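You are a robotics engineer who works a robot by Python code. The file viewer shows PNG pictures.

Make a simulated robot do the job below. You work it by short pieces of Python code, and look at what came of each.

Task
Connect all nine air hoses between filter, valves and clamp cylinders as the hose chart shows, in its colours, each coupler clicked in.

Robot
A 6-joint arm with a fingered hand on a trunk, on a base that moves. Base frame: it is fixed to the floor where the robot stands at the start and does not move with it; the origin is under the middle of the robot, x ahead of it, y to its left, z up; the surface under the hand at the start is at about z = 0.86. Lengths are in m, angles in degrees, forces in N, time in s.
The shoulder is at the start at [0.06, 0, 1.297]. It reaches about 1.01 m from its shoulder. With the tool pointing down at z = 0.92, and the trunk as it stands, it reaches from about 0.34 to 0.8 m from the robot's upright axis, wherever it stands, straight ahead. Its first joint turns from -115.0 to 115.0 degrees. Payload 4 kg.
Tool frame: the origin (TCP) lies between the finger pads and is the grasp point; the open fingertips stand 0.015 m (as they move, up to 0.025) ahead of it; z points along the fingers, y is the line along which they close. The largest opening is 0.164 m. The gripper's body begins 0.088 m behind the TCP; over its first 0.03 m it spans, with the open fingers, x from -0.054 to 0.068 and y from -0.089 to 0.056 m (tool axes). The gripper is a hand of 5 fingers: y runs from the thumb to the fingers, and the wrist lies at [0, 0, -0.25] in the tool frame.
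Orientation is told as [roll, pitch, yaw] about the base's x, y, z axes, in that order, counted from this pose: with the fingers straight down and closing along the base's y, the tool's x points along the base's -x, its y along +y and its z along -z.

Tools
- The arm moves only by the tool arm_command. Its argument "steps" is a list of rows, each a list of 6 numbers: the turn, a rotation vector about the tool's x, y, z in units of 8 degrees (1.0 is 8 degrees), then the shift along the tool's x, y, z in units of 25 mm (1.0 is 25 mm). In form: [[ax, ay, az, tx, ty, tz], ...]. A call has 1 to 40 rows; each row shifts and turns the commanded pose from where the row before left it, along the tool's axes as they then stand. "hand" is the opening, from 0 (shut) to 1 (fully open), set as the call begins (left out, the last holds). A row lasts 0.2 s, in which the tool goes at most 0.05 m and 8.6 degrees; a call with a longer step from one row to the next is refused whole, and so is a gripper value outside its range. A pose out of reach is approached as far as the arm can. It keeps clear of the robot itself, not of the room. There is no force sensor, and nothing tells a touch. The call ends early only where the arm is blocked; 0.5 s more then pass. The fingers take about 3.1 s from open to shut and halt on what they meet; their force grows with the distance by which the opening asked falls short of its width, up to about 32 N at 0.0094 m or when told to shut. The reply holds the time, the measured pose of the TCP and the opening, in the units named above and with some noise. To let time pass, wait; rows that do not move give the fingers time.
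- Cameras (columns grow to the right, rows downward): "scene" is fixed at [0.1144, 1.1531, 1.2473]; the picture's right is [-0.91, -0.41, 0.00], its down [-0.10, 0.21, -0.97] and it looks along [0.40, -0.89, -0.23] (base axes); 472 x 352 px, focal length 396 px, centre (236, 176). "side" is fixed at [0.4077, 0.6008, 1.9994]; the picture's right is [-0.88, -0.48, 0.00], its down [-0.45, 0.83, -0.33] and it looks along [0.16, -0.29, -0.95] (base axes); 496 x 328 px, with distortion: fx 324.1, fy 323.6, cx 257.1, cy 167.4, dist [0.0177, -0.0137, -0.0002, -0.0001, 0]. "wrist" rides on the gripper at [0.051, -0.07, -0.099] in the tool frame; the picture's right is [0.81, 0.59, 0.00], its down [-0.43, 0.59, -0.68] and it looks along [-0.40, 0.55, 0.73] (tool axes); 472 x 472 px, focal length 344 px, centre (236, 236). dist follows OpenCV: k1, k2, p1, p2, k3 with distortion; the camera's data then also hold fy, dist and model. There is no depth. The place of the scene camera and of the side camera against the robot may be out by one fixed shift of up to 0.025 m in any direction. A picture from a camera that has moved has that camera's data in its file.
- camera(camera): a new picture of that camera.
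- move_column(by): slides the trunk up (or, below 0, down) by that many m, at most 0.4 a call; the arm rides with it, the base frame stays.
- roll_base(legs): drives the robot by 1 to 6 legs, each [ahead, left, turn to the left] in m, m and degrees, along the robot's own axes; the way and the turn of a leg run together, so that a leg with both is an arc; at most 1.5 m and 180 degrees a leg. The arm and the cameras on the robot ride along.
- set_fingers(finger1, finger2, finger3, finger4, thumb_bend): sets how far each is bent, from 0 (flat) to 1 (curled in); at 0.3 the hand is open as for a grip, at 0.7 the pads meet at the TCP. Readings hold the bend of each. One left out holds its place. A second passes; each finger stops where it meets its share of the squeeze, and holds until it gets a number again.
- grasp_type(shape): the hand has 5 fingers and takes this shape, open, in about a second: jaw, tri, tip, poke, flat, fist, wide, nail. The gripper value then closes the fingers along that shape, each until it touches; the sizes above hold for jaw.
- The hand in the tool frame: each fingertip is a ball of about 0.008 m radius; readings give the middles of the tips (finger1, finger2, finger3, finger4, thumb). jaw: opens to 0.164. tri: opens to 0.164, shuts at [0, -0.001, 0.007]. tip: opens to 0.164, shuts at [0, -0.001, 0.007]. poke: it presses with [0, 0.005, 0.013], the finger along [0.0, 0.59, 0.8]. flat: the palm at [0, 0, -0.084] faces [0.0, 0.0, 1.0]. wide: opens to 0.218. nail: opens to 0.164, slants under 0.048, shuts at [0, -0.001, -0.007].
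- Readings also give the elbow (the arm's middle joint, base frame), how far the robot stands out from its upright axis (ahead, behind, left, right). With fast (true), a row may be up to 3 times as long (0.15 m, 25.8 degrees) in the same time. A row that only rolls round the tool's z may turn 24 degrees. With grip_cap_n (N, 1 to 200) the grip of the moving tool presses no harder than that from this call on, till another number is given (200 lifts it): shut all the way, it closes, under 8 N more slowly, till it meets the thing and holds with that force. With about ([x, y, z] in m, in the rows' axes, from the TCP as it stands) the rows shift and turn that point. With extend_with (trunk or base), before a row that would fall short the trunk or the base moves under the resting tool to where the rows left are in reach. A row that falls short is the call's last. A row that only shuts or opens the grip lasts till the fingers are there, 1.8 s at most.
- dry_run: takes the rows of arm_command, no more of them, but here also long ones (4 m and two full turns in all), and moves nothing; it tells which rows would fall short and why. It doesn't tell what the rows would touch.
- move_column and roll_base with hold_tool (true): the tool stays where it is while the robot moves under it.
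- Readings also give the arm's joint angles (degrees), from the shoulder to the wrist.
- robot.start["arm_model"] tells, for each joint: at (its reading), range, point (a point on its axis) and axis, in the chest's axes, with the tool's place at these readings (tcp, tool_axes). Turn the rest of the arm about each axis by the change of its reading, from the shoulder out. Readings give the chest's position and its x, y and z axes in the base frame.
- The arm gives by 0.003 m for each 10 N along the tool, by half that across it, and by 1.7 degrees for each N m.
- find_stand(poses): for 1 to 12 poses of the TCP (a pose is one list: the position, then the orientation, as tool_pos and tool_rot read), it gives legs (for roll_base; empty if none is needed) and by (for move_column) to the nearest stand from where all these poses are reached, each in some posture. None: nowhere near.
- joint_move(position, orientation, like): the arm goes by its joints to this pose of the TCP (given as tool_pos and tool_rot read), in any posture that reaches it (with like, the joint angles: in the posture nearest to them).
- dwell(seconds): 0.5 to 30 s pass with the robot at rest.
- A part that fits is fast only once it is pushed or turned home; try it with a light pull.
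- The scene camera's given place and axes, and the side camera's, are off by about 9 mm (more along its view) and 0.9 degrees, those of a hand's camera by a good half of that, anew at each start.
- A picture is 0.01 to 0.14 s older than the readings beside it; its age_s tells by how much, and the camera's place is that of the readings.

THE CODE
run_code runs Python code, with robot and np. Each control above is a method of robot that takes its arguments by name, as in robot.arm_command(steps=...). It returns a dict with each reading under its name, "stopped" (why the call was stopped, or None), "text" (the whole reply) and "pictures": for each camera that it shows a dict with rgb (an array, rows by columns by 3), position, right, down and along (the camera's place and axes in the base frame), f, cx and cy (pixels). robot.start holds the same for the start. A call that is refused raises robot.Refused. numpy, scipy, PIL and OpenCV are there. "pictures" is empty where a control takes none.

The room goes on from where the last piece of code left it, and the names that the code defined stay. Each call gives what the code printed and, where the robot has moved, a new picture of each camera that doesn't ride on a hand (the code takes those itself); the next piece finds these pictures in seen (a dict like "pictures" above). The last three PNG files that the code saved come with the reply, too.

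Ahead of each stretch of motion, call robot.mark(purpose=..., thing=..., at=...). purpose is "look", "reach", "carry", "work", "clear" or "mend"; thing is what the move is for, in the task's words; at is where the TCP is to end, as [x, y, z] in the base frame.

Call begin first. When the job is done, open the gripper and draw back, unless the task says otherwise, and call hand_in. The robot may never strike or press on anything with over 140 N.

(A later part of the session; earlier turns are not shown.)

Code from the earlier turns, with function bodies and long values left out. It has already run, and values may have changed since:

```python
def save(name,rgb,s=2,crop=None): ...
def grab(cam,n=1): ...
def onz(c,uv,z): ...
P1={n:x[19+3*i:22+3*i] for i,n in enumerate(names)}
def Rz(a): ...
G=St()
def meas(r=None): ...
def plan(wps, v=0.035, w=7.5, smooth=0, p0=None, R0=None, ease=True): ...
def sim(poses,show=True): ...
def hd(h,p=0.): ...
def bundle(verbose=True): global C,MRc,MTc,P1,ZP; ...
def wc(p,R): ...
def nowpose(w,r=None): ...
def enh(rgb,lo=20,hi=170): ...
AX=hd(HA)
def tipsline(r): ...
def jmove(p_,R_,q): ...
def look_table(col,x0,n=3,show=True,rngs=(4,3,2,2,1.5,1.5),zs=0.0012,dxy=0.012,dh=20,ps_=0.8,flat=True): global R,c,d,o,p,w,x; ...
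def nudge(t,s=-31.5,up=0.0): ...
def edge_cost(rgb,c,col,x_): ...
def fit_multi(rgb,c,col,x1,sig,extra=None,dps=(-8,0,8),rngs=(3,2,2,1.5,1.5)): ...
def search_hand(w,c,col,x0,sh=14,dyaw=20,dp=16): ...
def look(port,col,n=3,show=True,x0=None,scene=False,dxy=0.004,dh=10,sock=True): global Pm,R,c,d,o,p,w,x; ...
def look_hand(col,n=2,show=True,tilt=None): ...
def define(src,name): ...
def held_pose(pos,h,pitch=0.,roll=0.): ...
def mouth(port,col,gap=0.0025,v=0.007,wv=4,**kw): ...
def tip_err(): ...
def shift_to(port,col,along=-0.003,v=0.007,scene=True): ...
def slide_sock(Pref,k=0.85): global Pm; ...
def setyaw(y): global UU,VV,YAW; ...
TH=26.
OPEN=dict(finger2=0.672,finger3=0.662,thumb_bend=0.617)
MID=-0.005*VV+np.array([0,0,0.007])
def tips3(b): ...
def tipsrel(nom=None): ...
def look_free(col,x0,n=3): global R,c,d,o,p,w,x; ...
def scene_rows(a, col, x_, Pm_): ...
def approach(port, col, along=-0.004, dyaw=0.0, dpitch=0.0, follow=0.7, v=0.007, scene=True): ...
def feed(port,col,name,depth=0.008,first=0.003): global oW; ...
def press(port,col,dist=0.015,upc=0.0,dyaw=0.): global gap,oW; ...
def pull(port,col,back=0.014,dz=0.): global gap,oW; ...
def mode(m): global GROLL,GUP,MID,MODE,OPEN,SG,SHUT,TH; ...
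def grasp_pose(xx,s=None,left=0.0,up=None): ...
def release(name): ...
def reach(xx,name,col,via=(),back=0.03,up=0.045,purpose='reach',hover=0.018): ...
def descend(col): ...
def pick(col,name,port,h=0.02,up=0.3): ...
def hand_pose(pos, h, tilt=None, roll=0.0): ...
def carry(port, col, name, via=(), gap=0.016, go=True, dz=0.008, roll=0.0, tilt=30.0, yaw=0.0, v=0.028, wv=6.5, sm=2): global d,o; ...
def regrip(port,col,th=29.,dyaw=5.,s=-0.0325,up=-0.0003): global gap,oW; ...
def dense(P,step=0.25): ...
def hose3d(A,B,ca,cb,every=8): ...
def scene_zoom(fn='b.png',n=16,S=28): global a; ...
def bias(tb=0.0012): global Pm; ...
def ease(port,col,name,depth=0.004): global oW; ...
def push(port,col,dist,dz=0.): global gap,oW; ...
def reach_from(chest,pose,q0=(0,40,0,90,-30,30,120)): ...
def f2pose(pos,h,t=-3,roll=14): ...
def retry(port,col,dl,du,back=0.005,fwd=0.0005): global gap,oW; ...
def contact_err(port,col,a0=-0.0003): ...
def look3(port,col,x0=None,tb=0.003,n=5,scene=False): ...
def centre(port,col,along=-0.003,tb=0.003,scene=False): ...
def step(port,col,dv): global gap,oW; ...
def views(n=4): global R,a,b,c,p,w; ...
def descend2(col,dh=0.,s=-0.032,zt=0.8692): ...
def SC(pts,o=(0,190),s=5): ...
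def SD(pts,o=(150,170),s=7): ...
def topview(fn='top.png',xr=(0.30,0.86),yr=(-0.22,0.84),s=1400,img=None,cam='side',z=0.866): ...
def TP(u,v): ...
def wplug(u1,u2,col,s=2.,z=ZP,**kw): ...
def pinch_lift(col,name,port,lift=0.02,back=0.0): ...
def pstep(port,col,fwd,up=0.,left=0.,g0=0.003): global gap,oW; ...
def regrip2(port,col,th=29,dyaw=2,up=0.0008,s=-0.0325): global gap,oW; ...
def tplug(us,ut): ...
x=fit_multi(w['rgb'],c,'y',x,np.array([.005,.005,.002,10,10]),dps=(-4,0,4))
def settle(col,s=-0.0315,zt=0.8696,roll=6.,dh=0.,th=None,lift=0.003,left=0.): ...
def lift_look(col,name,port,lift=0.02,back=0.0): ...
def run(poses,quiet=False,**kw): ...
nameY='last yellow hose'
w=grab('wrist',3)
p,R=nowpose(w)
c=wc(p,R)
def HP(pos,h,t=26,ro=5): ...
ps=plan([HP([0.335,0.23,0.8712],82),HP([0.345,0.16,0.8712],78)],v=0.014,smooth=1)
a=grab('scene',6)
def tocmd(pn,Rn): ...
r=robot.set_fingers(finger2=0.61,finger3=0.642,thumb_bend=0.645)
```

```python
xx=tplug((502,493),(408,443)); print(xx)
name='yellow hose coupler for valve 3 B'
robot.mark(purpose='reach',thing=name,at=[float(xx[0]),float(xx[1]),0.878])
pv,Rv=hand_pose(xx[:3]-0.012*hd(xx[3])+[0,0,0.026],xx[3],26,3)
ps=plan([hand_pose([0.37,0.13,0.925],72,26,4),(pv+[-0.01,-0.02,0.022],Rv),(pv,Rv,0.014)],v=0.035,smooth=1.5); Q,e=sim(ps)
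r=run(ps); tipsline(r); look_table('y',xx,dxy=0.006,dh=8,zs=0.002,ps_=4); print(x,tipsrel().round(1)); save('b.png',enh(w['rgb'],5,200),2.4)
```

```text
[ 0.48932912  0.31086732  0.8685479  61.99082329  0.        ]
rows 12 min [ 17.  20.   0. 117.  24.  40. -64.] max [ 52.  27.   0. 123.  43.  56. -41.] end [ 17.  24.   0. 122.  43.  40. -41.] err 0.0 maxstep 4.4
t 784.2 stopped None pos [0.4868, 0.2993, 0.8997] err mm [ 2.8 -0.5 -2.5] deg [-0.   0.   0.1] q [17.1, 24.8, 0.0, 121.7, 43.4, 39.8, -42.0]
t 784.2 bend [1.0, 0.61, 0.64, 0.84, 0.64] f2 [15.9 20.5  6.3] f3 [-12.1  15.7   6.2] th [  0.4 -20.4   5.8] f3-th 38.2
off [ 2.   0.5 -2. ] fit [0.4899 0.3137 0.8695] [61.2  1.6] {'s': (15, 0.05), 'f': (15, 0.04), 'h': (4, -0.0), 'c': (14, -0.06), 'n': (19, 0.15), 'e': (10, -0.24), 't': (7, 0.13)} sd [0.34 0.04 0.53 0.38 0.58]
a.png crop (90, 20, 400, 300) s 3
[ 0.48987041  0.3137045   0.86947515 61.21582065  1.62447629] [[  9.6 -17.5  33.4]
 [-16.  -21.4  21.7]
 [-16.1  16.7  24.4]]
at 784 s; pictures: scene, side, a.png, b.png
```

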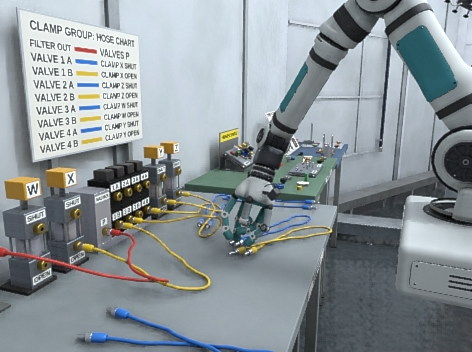

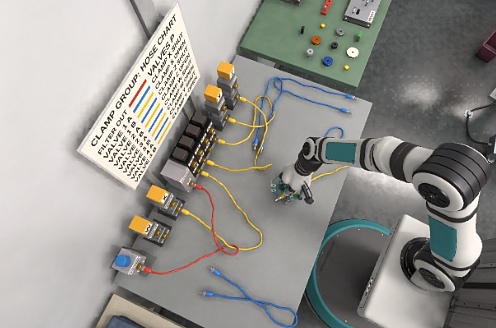

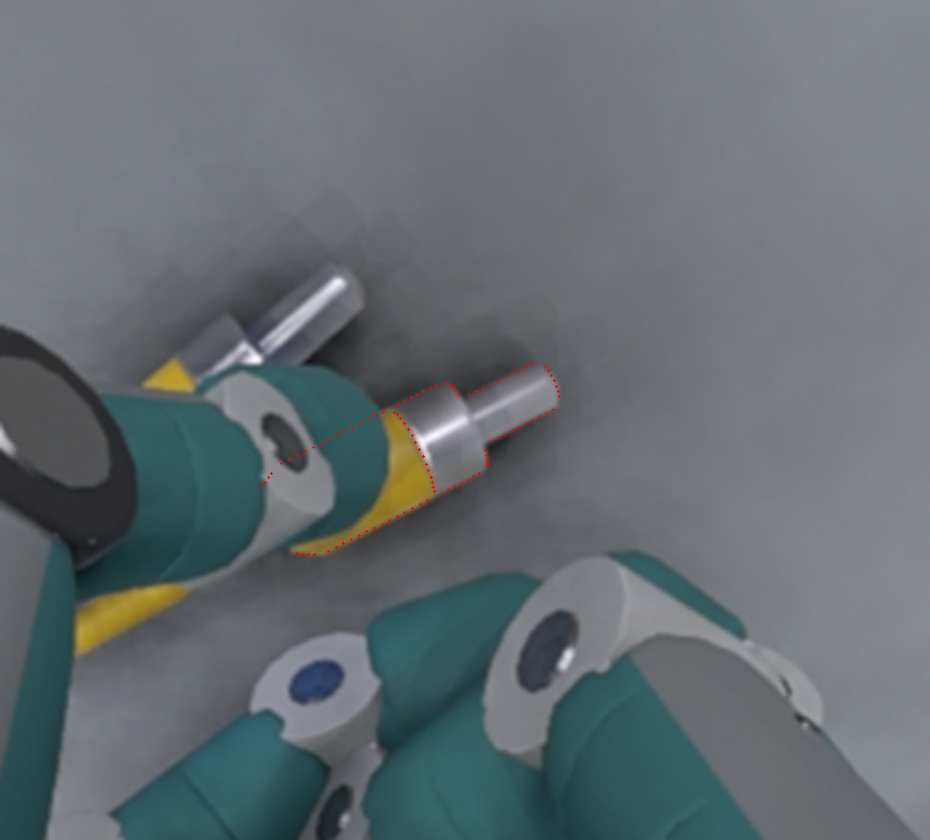

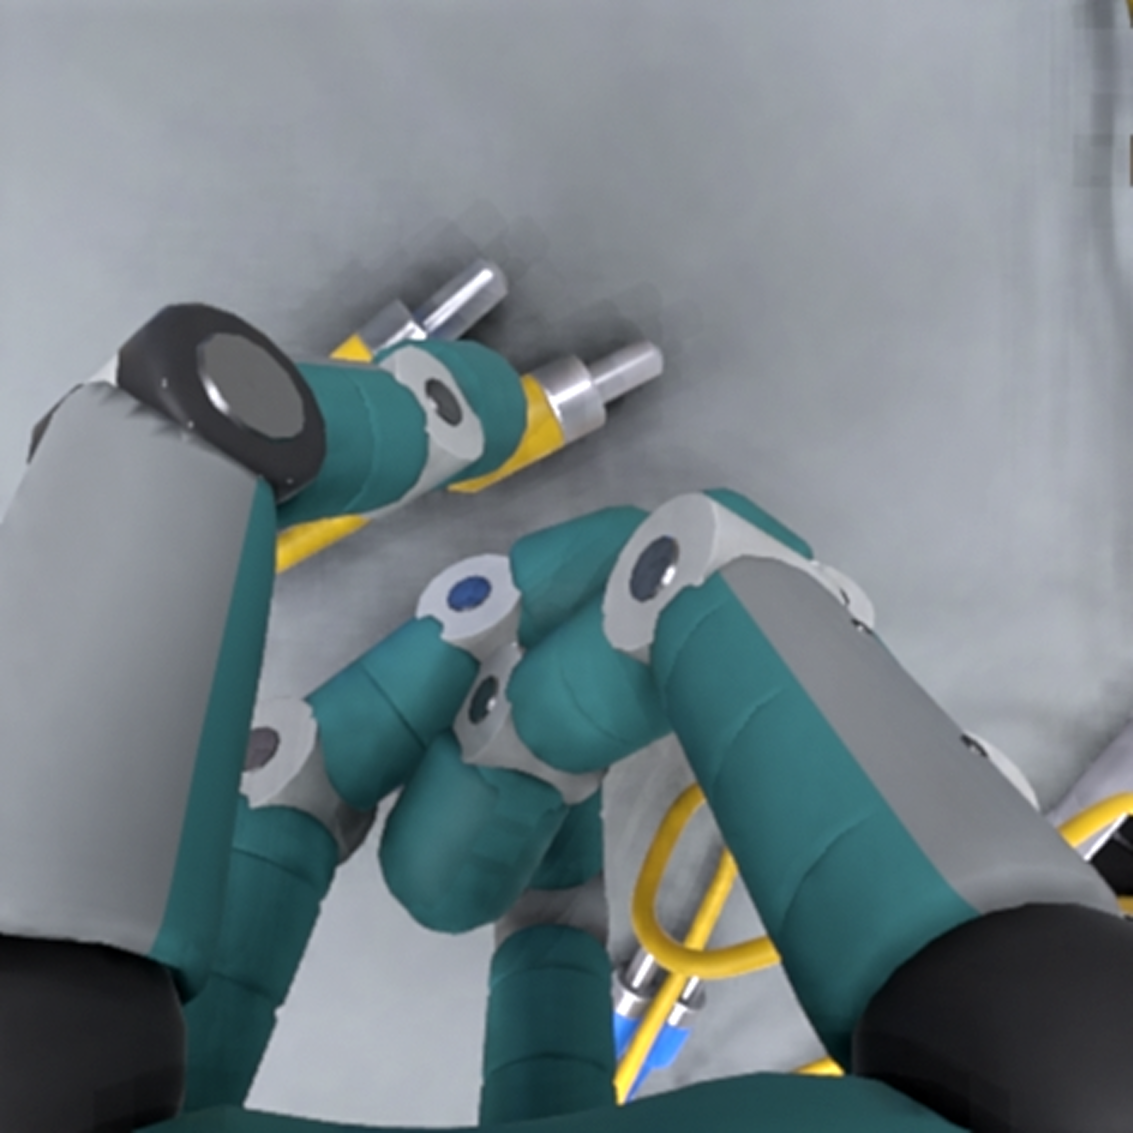

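```python
M=x[:3]+0.002*hd(x[3]); M[2]=0.8708
pg,Rg=tocmd(*hand_pose(M,x[3],26,3))
r=run(plan([(pg+[0,0,0.013],Rg,0.009),(pg,Rg,0.006)],smooth=0.8)); tipsline(r)
r=robot.set_fingers(finger3=0.683,thumb_bend=0.678); G.last=r; tipsline(r)
robot.mark(purpose='work',thing=name,at=[0.508,0.382,0.879])
dv=hd(74)*0.070; Rn=Rz(5)@G.R
r=run(plan([(G.p+dv*0.12+[0,0,0.004],G.R,0.006),(G.p+dv*0.9+[0,0,0.004],Rn,0.012),(G.p+dv+[0,0,0.0005],Rn,0.006)],smooth=0.8)); tipsline(r)
r=robot.set_fingers(finger3=0.648,thumb_bend=0.652); G.last=r
views()
```

```text
t 785.7 stopped None pos [0.4913, 0.3145, 0.8793] err mm [ 2.1  0.  -1.1] deg [ 0.3 -0.3  0.1] q [15.1, 27.6, 0.0, 121.9, 47.9, 36.5, -44.2]
t 785.7 bend [1.0, 0.61, 0.65, 0.84, 0.64] f2 [15.9 20.5  6.3] f3 [-10.4  16.1   6.1] th [  0.4 -20.4   5.8] f3-th 38.1
t 787.0 bend [1.0, 0.61, 0.65, 0.84, 0.69] f2 [15.9 20.5  6.3] f3 [-8.9 13.4  8.4] th [ 0.2 -8.8  3.1] f3-th 24.6
t 789.3 stopped None pos [0.5124, 0.3815, 0.8793] err mm [ 3.9 -0.2 -1.6] deg [0.  0.1 0.1] q [6.2, 29.3, 0.0, 118.6, 47.2, 36.1, -39.5]
t 789.3 bend [1.0, 0.61, 0.68, 0.84, 0.69] f2 [15.9 20.5  6.3] f3 [-9.6  8.   5.5] th [  0.  -12.6   6.7] f3-th 22.8
at 791 s; pictures: scene, side, a.png, b.png, c.png
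```

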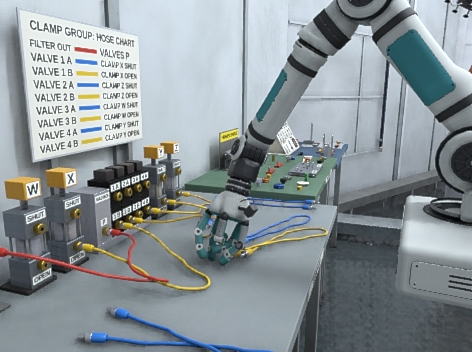

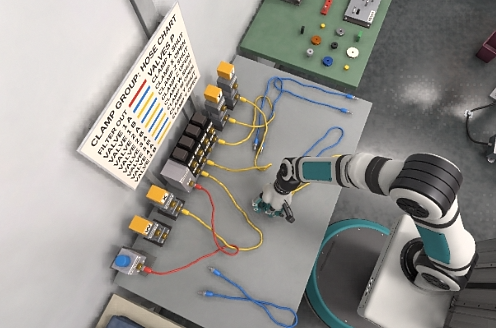

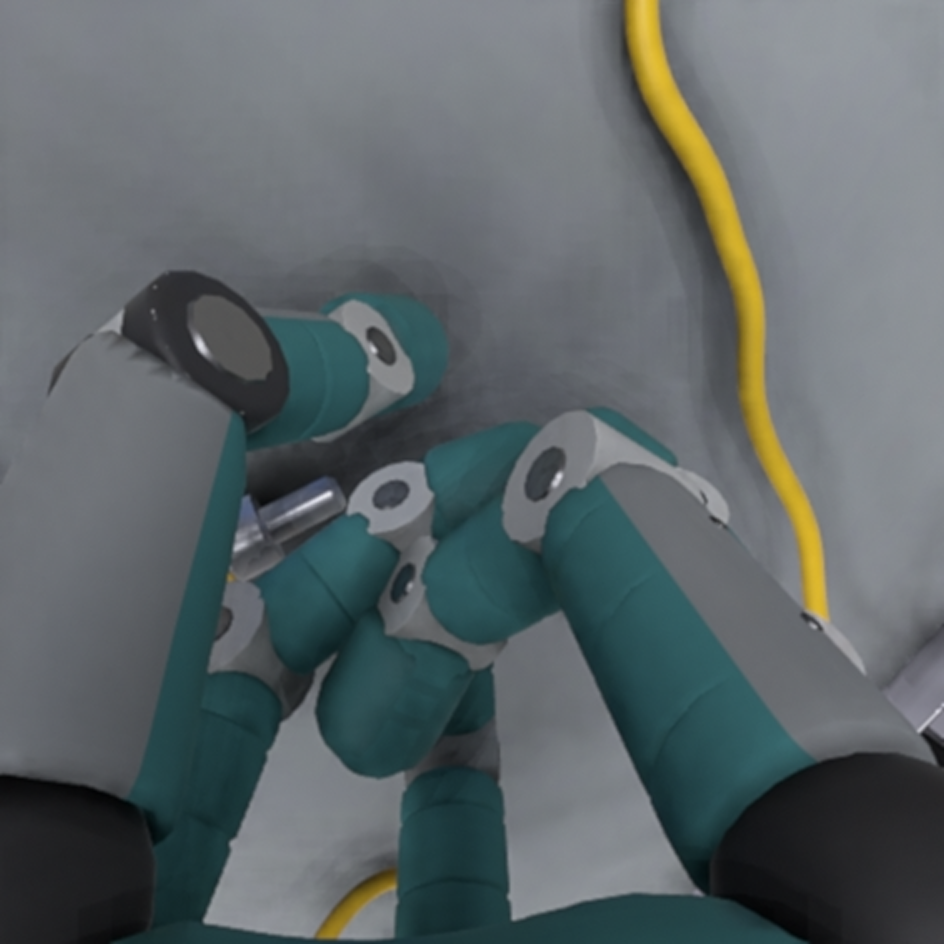

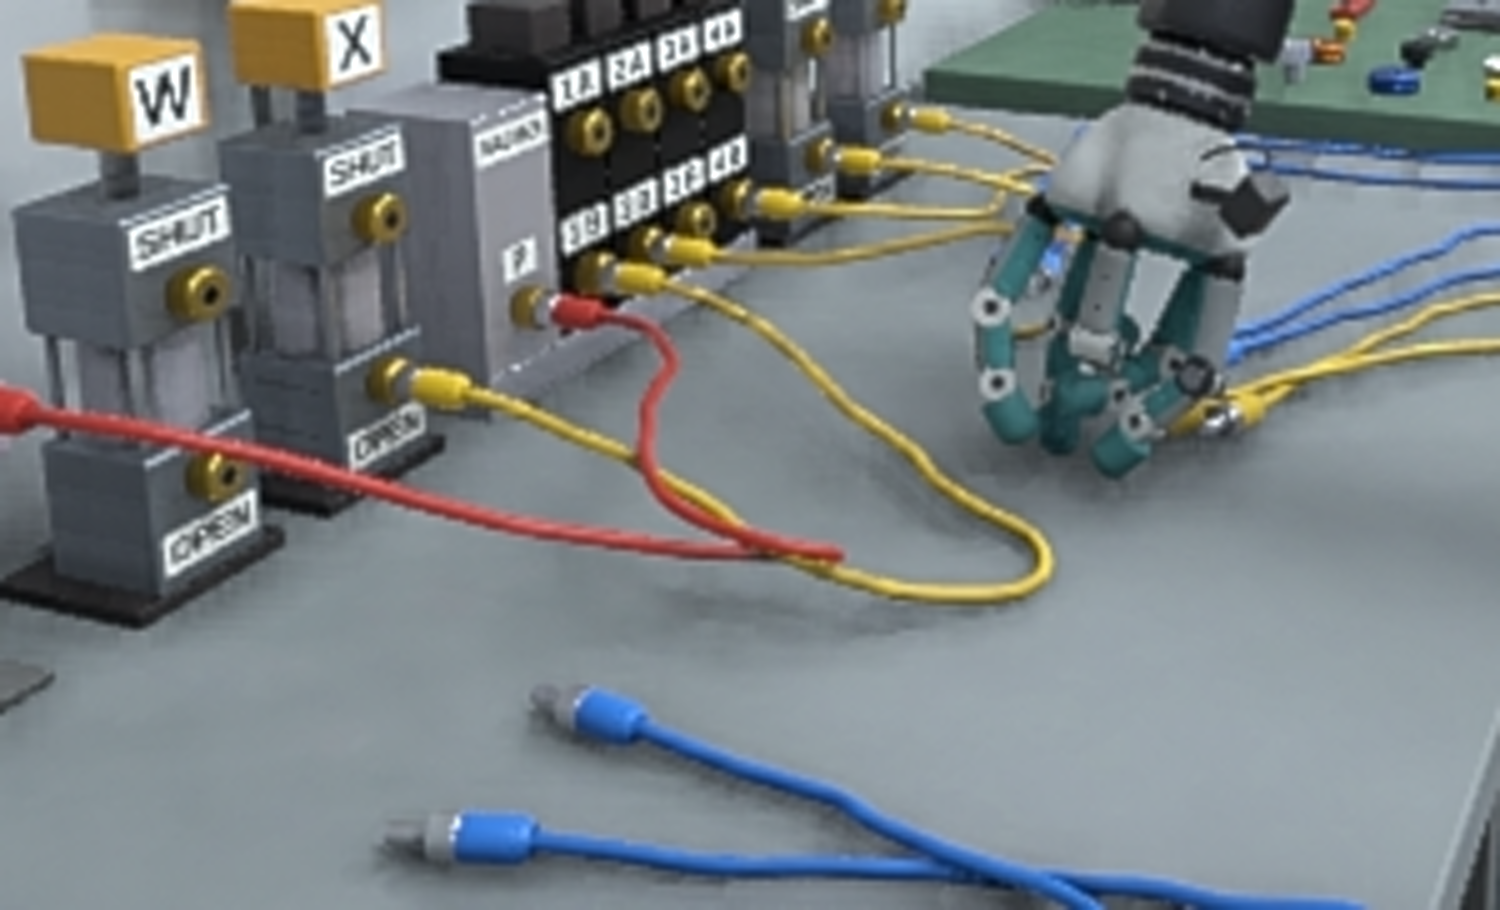

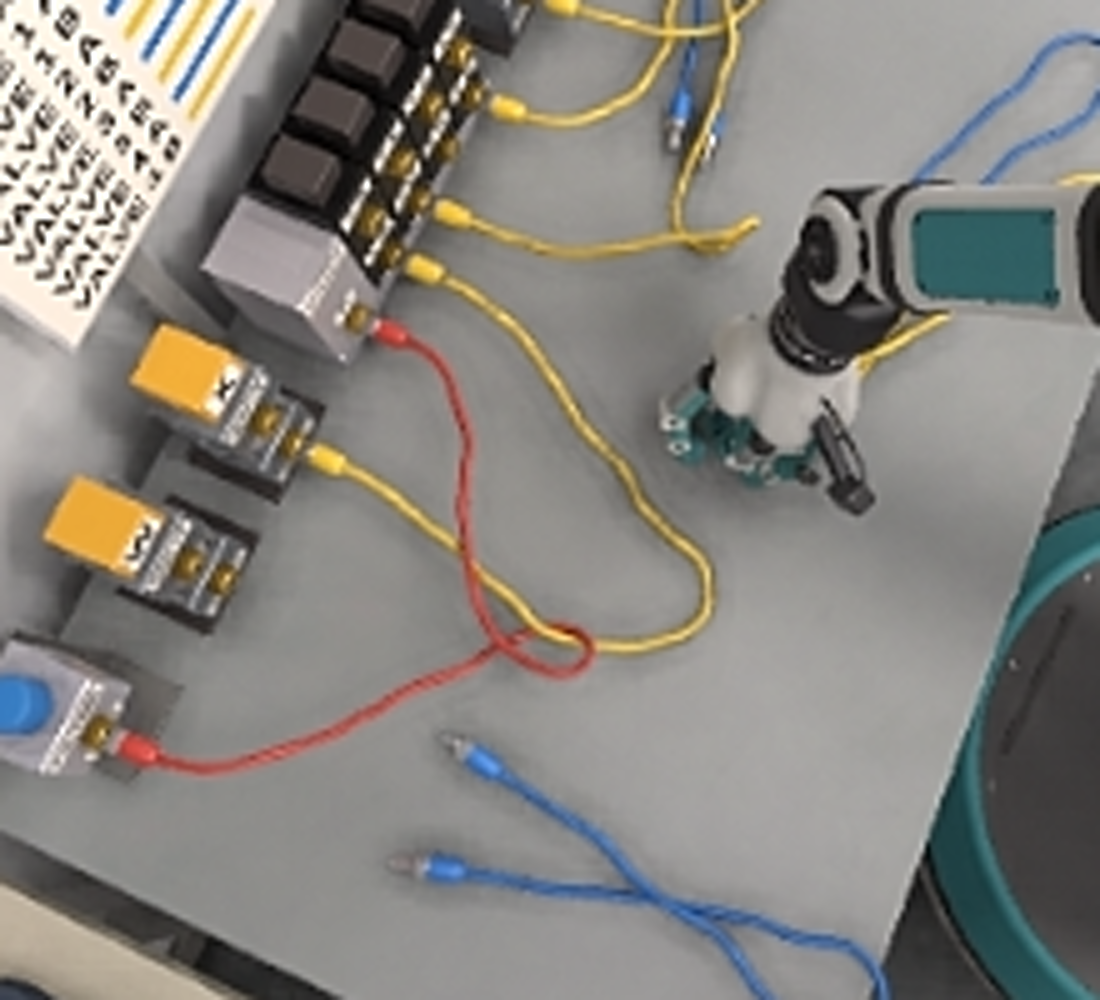

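```python
q1=onz(c,np.array([245,540])/2,ZP); q2=onz(c,np.array([338,495])/2,ZP); h0=np.degrees(np.arctan2(*(q2-q1)[[1,0]])); xx=np.r_[q2-hd(h0)*0.0225,h0,0]; print(xx)
r=robot.set_fingers(finger3=OPEN['finger3'],thumb_bend=OPEN['thumb_bend']); G.last=r
robot.mark(purpose='reach',thing=name,at=[float(v) for v in grasp_pose(xx)[0]])
pv,Rv=hand_pose(xx[:3]-0.034*hd(xx[3])+[0,0,0.024],xx[3],27,3)
ps=plan([(G.p+[0,0,0.022],G.R,0.012),(pv,Rv,0.02)],v=0.02,smooth=1); r=run(ps); tipsline(r)
look_table('y',xx,dxy=0.006,dh=10,zs=0.002,ps_=3); print(x,tipsrel().round(1)); save('b.png',enh(w['rgb'],5,200),2.4); a=grab('scene',8); save('c.png',a['rgb'],14,(200,215,290,275))
```

```text
[ 0.4958028   0.33824396  0.8685479  61.61446674  0.        ]
t 793.8 stopped None pos [0.4815, 0.308, 0.8981] err mm [ 1.6  0.3 -2.1] deg [-0.1  0.1 -0. ] q [16.7, 24.5, 0.0, 123.2, 46.1, 39.0, -43.7]
t 793.8 bend [1.0, 0.61, 0.66, 0.84, 0.67] f2 [15.9 20.5  6.3] f3 [-9.5 13.   6. ] th [  0.  -15.6   7.6] f3-th 30.2
off [ 2.1  1.1 -2.4] fit [0.4942 0.3365 0.8685] [63.1  0.7] {'s': (26, -0.02), 'f': (15, 0.2), 'h': (2, -0.01), 'c': (14, 0.0), 'n': (20, 0.12), 'e': (10, -0.48), 't': (7, 0.14)} sd [0.29 0.07 0.42 0.25 0.43]
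a.png crop (90, 20, 400, 300) s 3
[ 0.49417247  0.33650137  0.86849842 63.13432841  0.65615854] [[ -8.2 -17.   32.7]
 [-32.1 -16.4  21.2]
 [-30.4  13.7  21.5]]
at 794 s; pictures: scene, side, a.png, b.png, c.png
```

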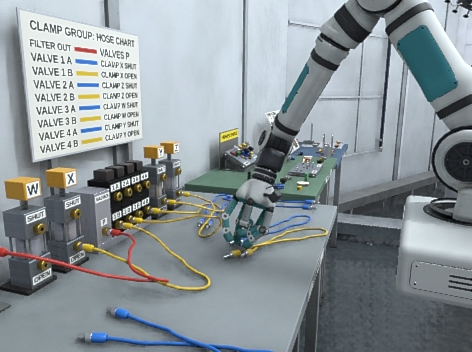

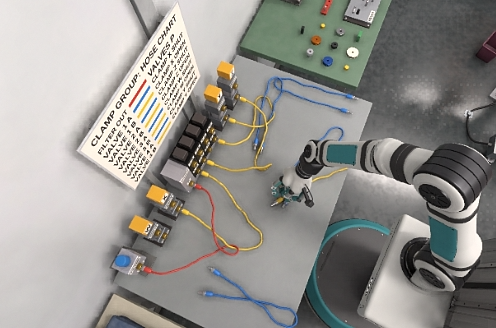

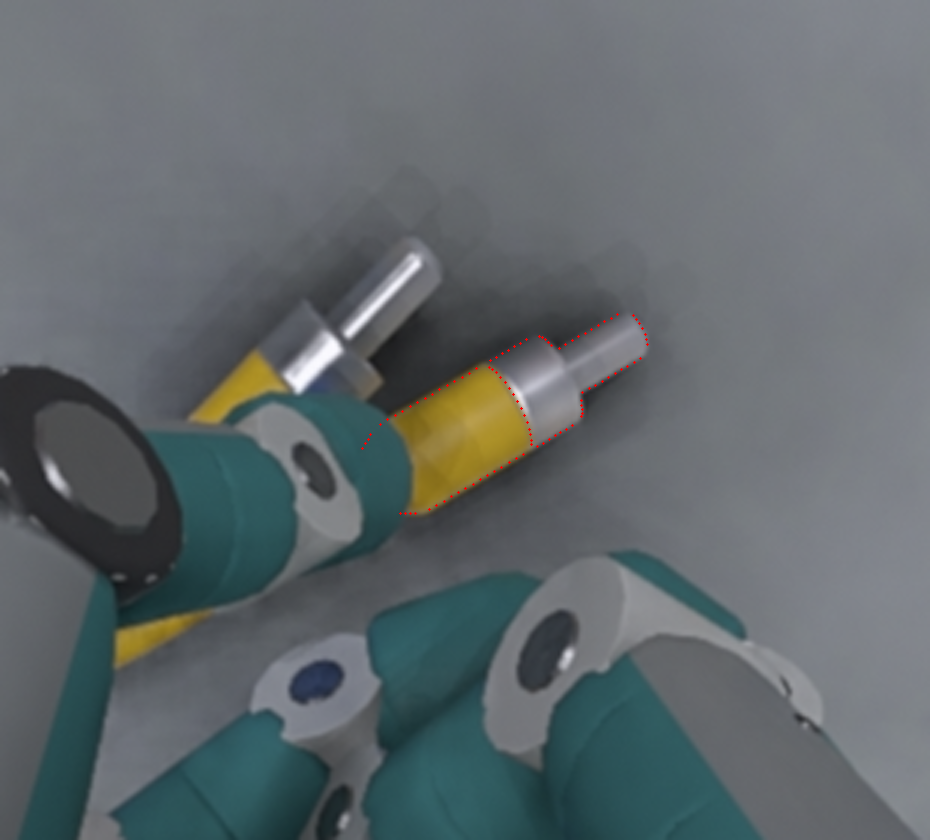

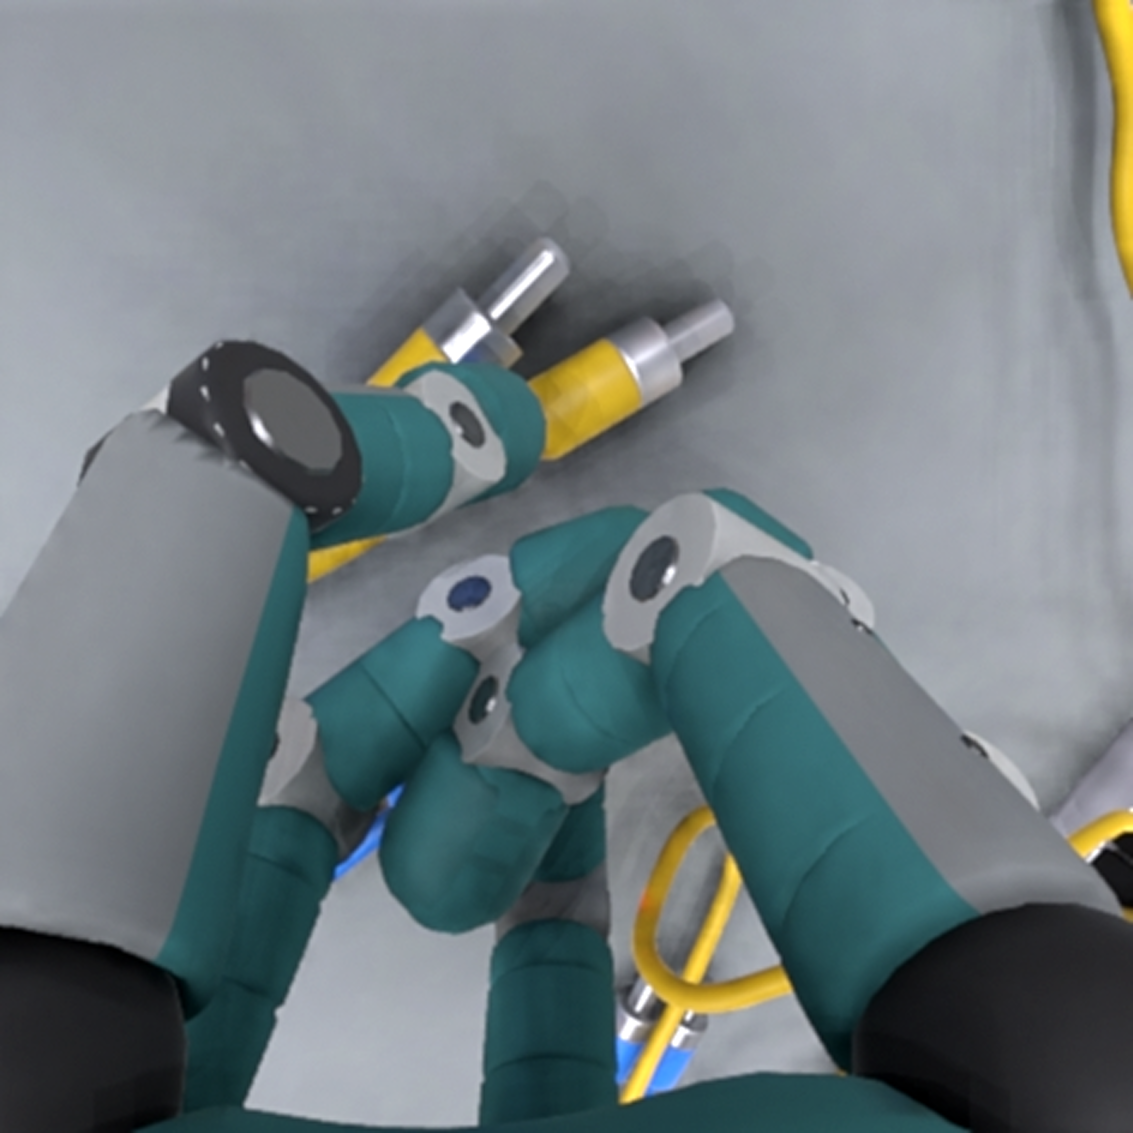

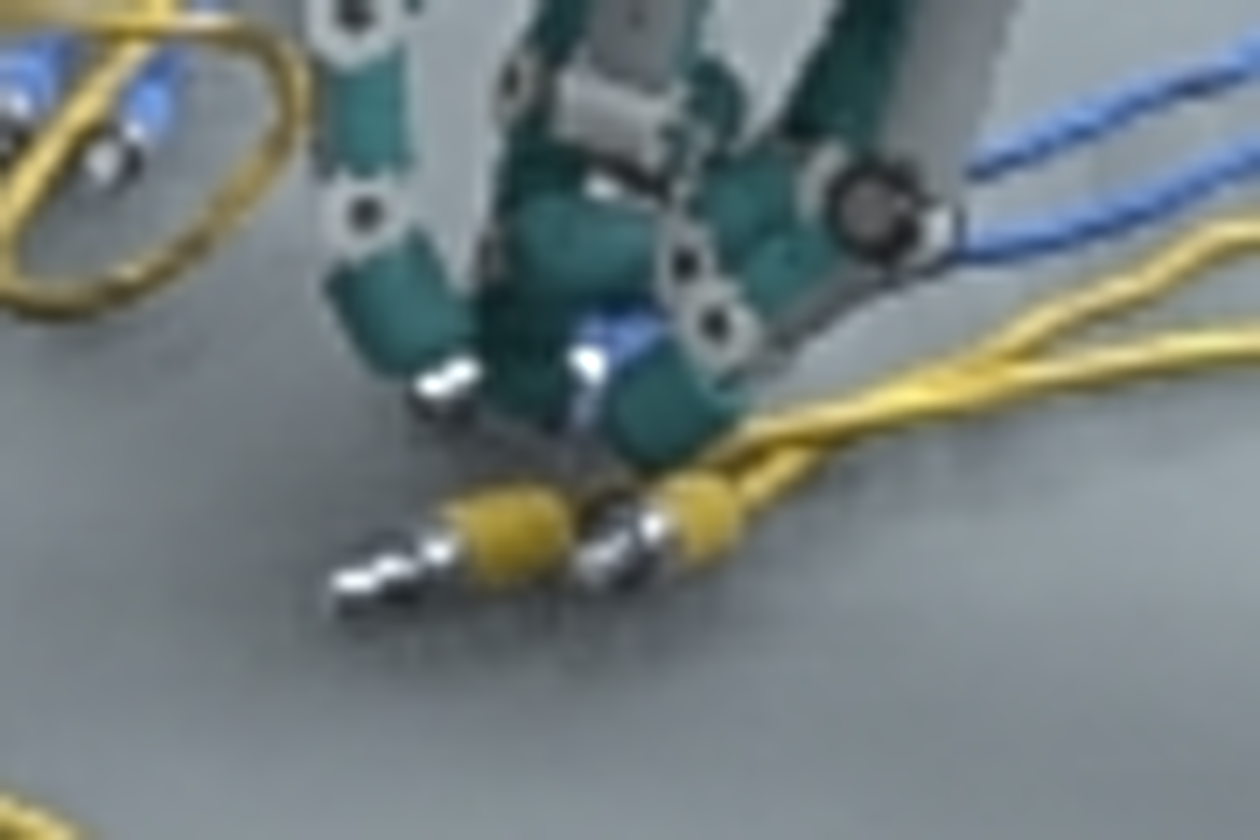

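```python
xR=x.copy(); tipL=onz(c,np.array([425,255])/3+[90,20],ZP); colL=onz(c,np.array([320,370])/3+[90,20],ZP); print(tipL,colL)
hh=72.; lf=np.cross([0,0,1.],hd(hh)); thp=np.array([0.4865,0.3440,0]); M=thp-lf*0.0149+hd(hh)*0.0016; M[2]=0.8728
robot.mark(purpose='work',thing='twin yellow coupler, to make room',at=[float(M[0]),float(M[1]),0.88])
pg,Rg=tocmd(*hand_pose(M,hh,24,2))
r=run(plan([(pg+[0,0,0.018],Rg,0.014),(pg,Rg,0.006)],smooth=0.8)); tipsline(r)
r=robot.set_fingers(finger3=0.575,thumb_bend=0.58); G.last=r; tipsline(r)
r=run(plan([(G.p+hd(185)*0.017,G.R,0.007)],smooth=0.5)); tipsline(r)
w=grab('wrist',2); p,R=nowpose(w); c=wc(p,R); save('a.png',enh(w['rgb'],5,200),2)
```

```text
[0.46914467 0.34550812 0.8685479 ] [0.4661181  0.32459577 0.8685479 ]
t 795.6 stopped None pos [0.5025, 0.3405, 0.8808] err mm [ 3.   0.8 -2.1] deg [ 0.1  0.1 -0. ] q [10.8, 29.1, 0.0, 117.7, 40.6, 39.1, -43.4]
t 795.6 bend [1.0, 0.61, 0.66, 0.84, 0.66] f2 [15.9 20.5  6.3] f3 [-9.5 13.   6. ] th [  0.  -15.6   7.6] f3-th 30.2
t 796.8 bend [1.0, 0.61, 0.57, 0.84, 0.57] f2 [15.9 20.5  6.3] f3 [-19.9  29.    7. ] th [  0.5 -34.3   6.1] f3-th 66.5
t 798.0 stopped None pos [0.4851, 0.3385, 0.8815] err mm [ 2.5  0.3 -1.4] deg [0.1 0.  0.1] q [11.4, 27.3, 0.0, 120.8, 41.5, 38.2, -45.3]
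t 798.0 bend [1.0, 0.61, 0.6, 0.84, 0.57] f2 [15.9 20.5  6.3] f3 [-21.2  22.1   6.1] th [  0.5 -34.3   6.1] f3-th 60.4
at 798 s; pictures: scene, side, a.png
```

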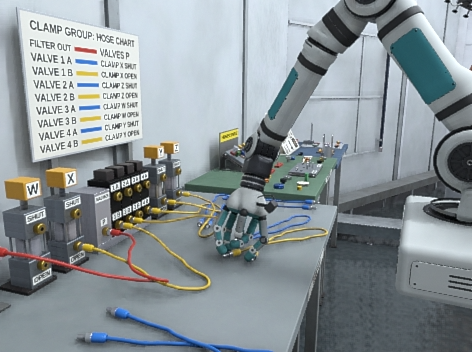

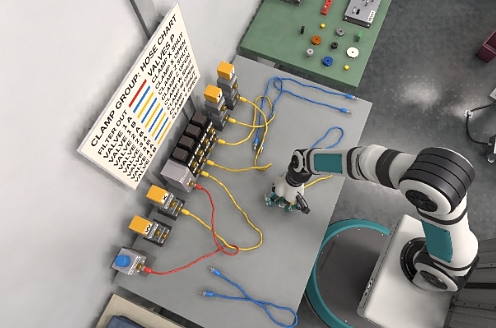

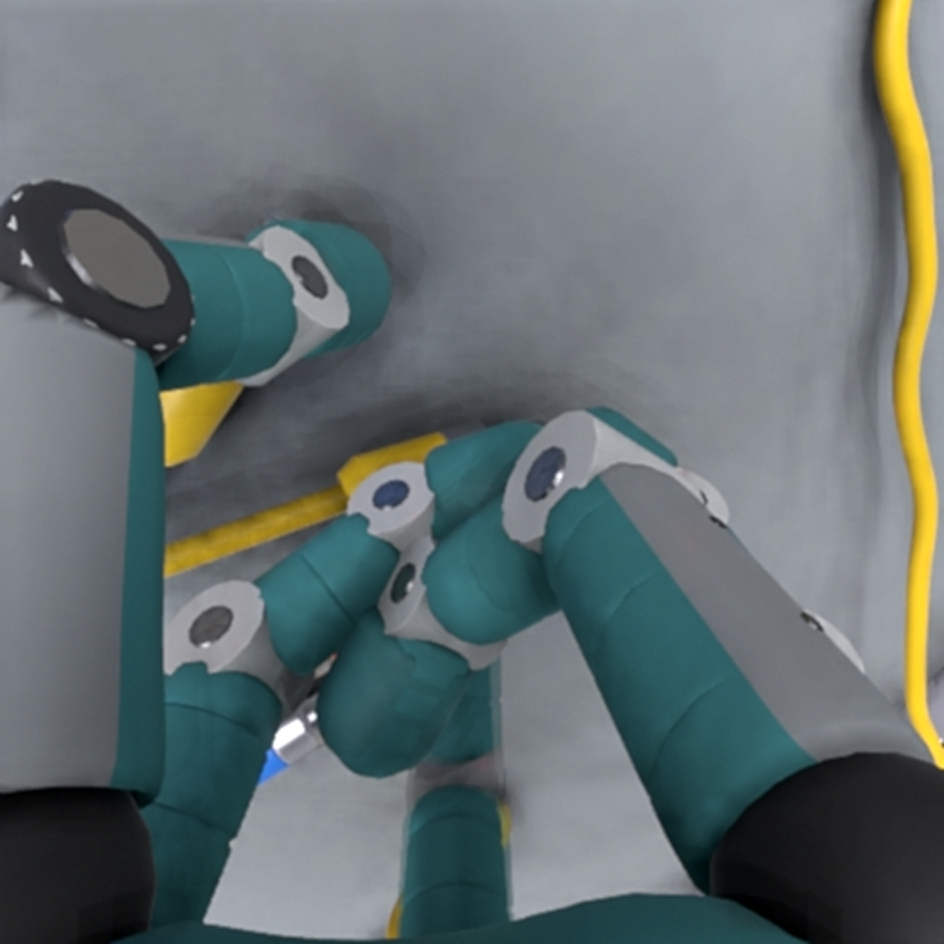

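```python
robot.mark(purpose='reach',thing=name,at=[float(v) for v in grasp_pose(xR)[0]])
pv,Rv=hand_pose(xR[:3]-0.035*hd(xR[3])+[0,0,0.022],xR[3],27,3)
r=run(plan([(G.p+[0.003,0,0.018],G.R,0.010),(pv,Rv,0.016)],v=0.02,smooth=1))
r=robot.set_fingers(finger3=OPEN['finger3'],thumb_bend=OPEN['thumb_bend']); G.last=r; tipsline(r)
look_table('y',xR,dxy=0.006,dh=10,zs=0.002,ps_=3); print(x,tipsrel().round(1)); a=grab('scene',8); save('c.png',a['rgb'],14,(200,215,290,275))
```

```text
t 799.9 stopped None pos [0.4805, 0.3046, 0.8957] err mm [ 1.8 -0.1 -2.4] deg [0.3 0.1 0. ] q [17.4, 25.3, 0.0, 122.6, 46.0, 39.9, -45.4]
t 800.8 bend [1.0, 0.61, 0.65, 0.84, 0.66] f2 [15.9 20.5  6.3] f3 [-10.2  13.4   6.7] th [  0.3 -17.1   7.2] f3-th 32.3
off [ 2.1  0.9 -2.9] fit [0.4953 0.3321 0.8684] [55.5  1.1] {'s': (27, -0.05), 'f': (15, 0.22), 'h': (4, 0.16), 'c': (14, 0.01), 'n': (20, 0.0), 'e': (10, -0.41), 't': (7, 0.2)} sd [0.28 0.07 0.4  0.22 0.41]
a.png crop (90, 20, 400, 300) s 3
[ 0.49529733  0.33214823  0.86840547 55.52205539  1.05650107] [[ -5.8 -14.8  30.4]
 [-29.6 -18.6  18. ]
 [-33.1  13.5  19.7]]
at 801 s; pictures: scene, side, a.png, c.png
```

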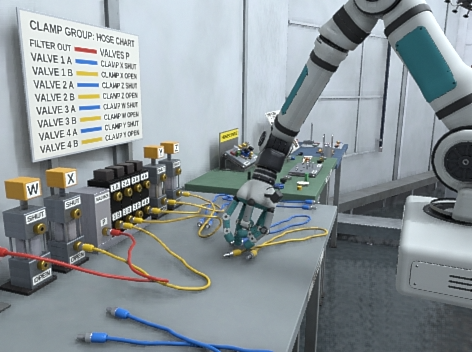

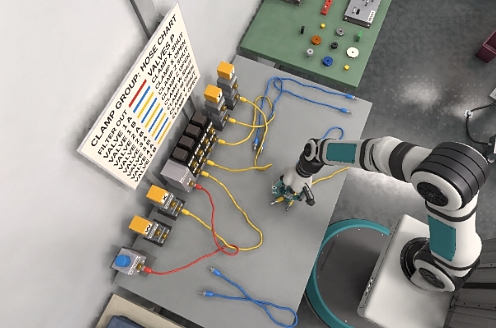

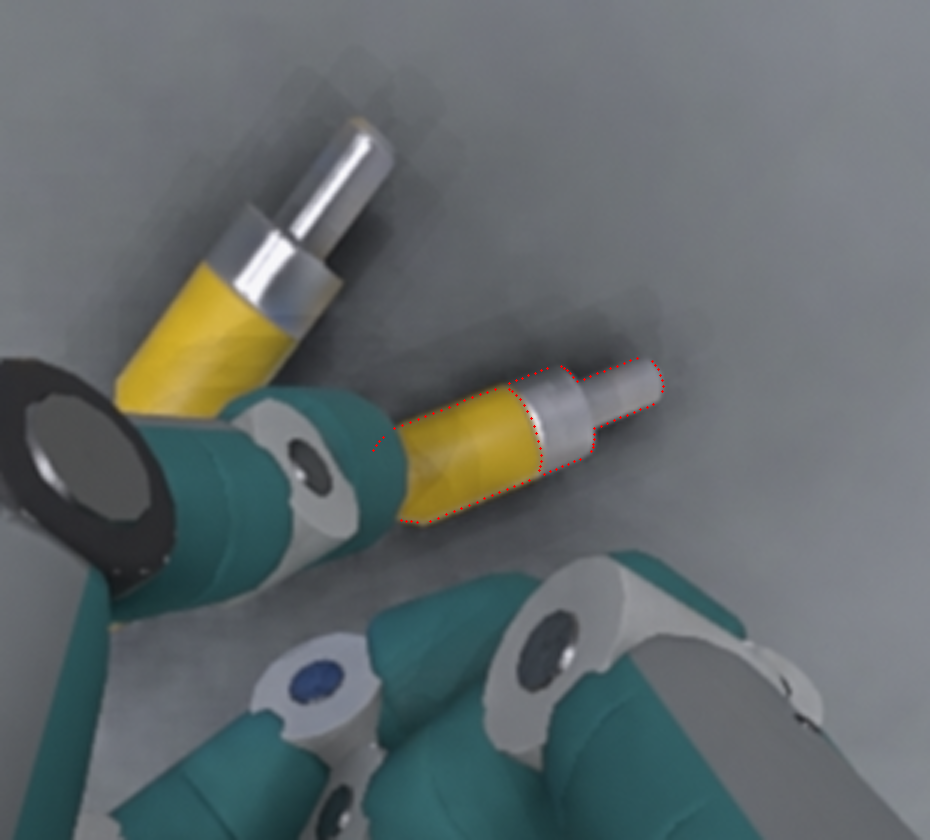

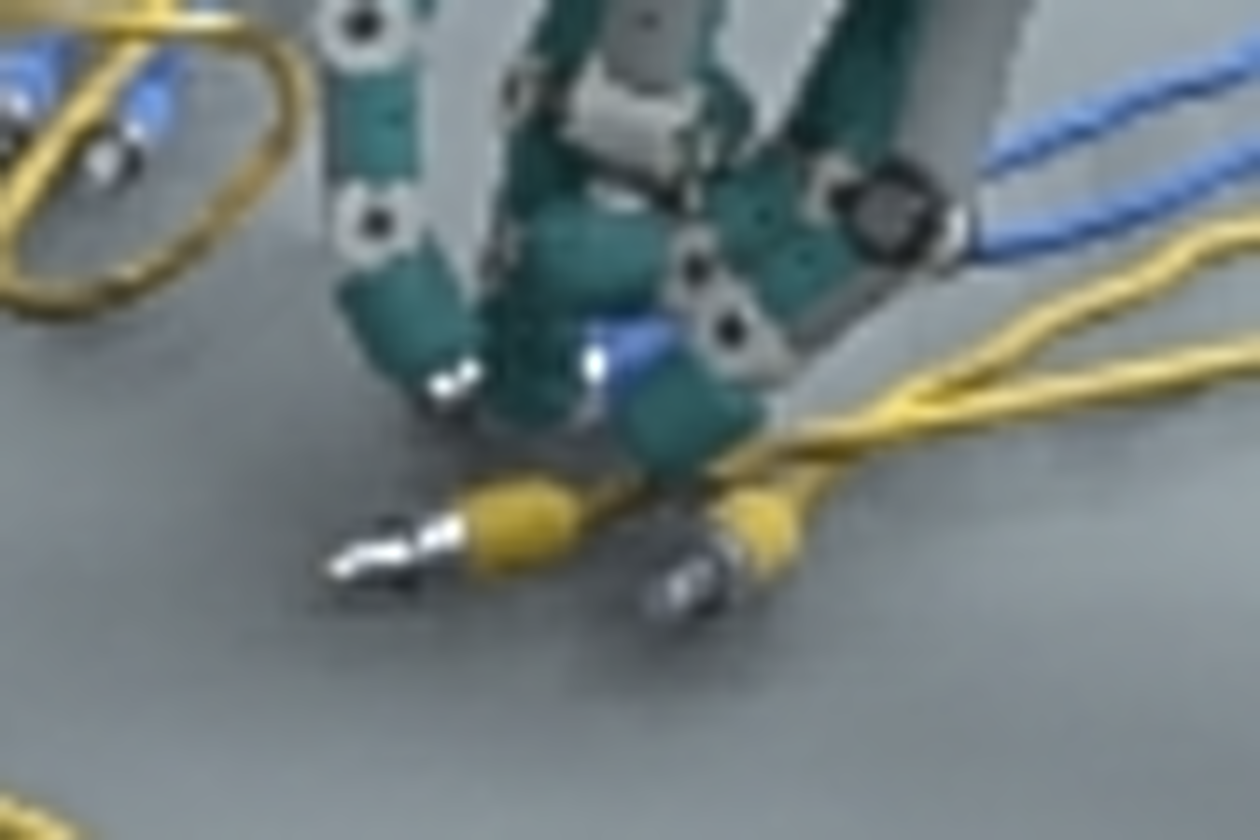

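```python
xR=x.copy(); lf=np.cross([0,0,1.],hd(x[3]))
for u in [(375,135),(300,248),(250,300),(165,400)]:
    q=onz(c,np.array(u)/3+[90,20],ZP); print(q.round(4),'s %.1f left %.1f'%((q-x[:3])@hd(x[3])*1e3,(q-x[:3])@lf*1e3))
```

```text
[0.4513 0.3482 0.8685] s -11.7 left 45.4
[0.4518 0.3317 0.8685] s -25.0 left 35.6
[0.4504 0.3226 0.8685] s -33.3 left 31.6
[0.4489 0.3059 0.8685] s -47.9 left 23.4
at 801 s; pictures: none, as the robot has not moved
```

```python
def down(col,s=-0.0298,zt=0.8692,roll=3.,th=27.,dh=0.,left=0.,flat=True):
    M=x[:3]+s*hd(x[3])+left*np.cross([0,0,1.],hd(x[3])); M[2]=zt
    pg,Rg=tocmd(*hand_pose(M,x[3]+dh,th,roll))
    r=run(plan([(pg+[0,0,0.009],Rg,0.008),(pg,Rg,0.004)],smooth=1)); tipsline(r)
    look_table(col,x,dxy=0.004,dh=5,zs=0.002,ps_=2); print(tipsrel().round(1)[1:].tolist(),tipsrel(OPEN).round(1)[1:].tolist(),'z',(p+R@MID)[2].round(4))
def trim(col,fwd=0.,left=0.,up=0.):
    dv=hd(x[3])*fwd+np.cross([0,0,1.],hd(x[3]))*left+[0,0,up]
    r=run(plan([(G.p+dv,G.R,0.002)])); tipsline(r)
    look_table(col,x,dxy=0.004,dh=5,zs=0.002,ps_=2); print(tipsrel().round(1)[1:].tolist(),tipsrel(OPEN).round(1)[1:].tolist(),'z',(p+R@MID)[2].round(4))
def grip_lift(col,port,f3=0.718,th=0.707,up=0.014):
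    r=robot.set_fingers(finger3=f3,thumb_bend=th); G.last=r; tipsline(r)
    robot.mark(purpose='carry',thing=name,at=[float(v) for v in P1[port]-AX*0.04])
    r=run(plan([(G.p+[0,0,up],G.R,0.005)],smooth=0.5)); tipsline(r); look_hand(col,tilt=TH+1); save('c.png',enh(w['rgb'],5,170),5,(130,130,330,290))
down('y')
```

```text
t 802.3 stopped None pos [0.4791, 0.3058, 0.8778] err mm [ 2.6 -0.2 -1.9] deg [-0.2  0.1 -0. ] q [16.5, 25.6, 0.0, 125.7, 52.3, 33.6, -44.9]
t 802.3 bend [1.0, 0.61, 0.66, 0.84, 0.65] f2 [15.9 20.5  6.3] f3 [-9.7 12.9  6.3] th [  0.1 -14.8   5.9] f3-th 29.4
off [ 2.9  0.4 -1.8] fit [0.4936 0.3319 0.8684] [54.7  0.8] {'s': (28, -0.05), 'f': (15, 0.22), 'h': (5, 0.18), 'c': (14, 0.02), 'n': (19, 0.03), 'e': (10, -0.33), 't': (7, 0.21)} sd [0.25 0.04 0.31 0.23 0.36]
a.png crop (90, 20, 400, 300) s 3
[[-30.7, -18.0, 1.3], [-30.5, 11.3, 3.4]] [[-30.4, -17.4, 0.7], [-30.1, 11.3, 2.3]] z 0.8703
at 803 s; pictures: scene, side, a.png
```

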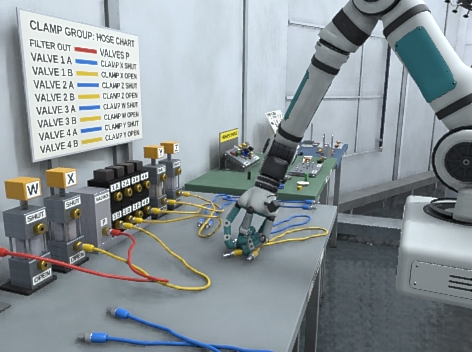

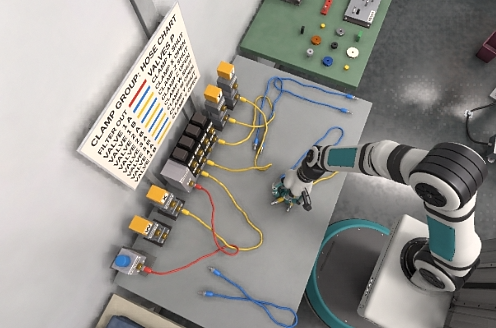

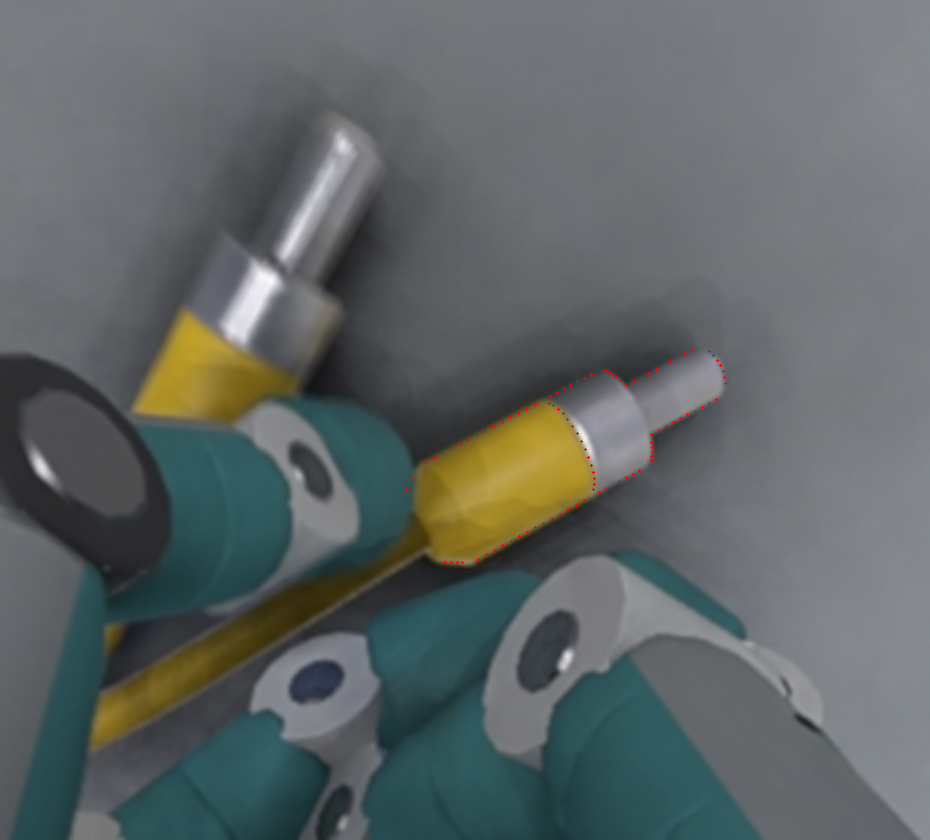

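```python
trim('y',fwd=0.0,left=0.0024,up=-0.0016)
t=tipsrel()[1:]
if t[:,2].mean()<2.3 and abs(t[:,1].mean())<2.2: grip_lift('y','B3')
```

```text
t 804.3 stopped None pos [0.4779, 0.307, 0.8781] err mm [ 3.4 -0.4  0. ] deg [-0.2 -0.1 -0. ] q [16.4, 25.6, 0.0, 126.0, 52.7, 33.4, -45.3]
t 804.3 bend [1.0, 0.61, 0.66, 0.84, 0.67] f2 [15.9 20.5  6.3] f3 [-10.1  15.2   5.9] th [  0.4 -13.5   5.5] f3-th 30.6
off [ 3.6 -0.4  0. ] fit [0.492  0.3297 0.8688] [55.6  0.6] {'s': (27, -0.03), 'f': (15, 0.24), 'h': (1, 0.0), 'c': (14, 0.01), 'n': (18, 0.13), 'e': (10, -0.3), 't': (7, 0.09)} sd [0.32 0.04 0.39 0.24 0.39]
a.png crop (90, 20, 400, 300) s 3
[[-28.3, -18.6, 1.3], [-27.4, 11.9, 3.5]] [[-28.1, -15.7, 0.3], [-27.4, 13.0, 1.9]] z 0.8705
at 804 s; pictures: scene, side, a.png
```

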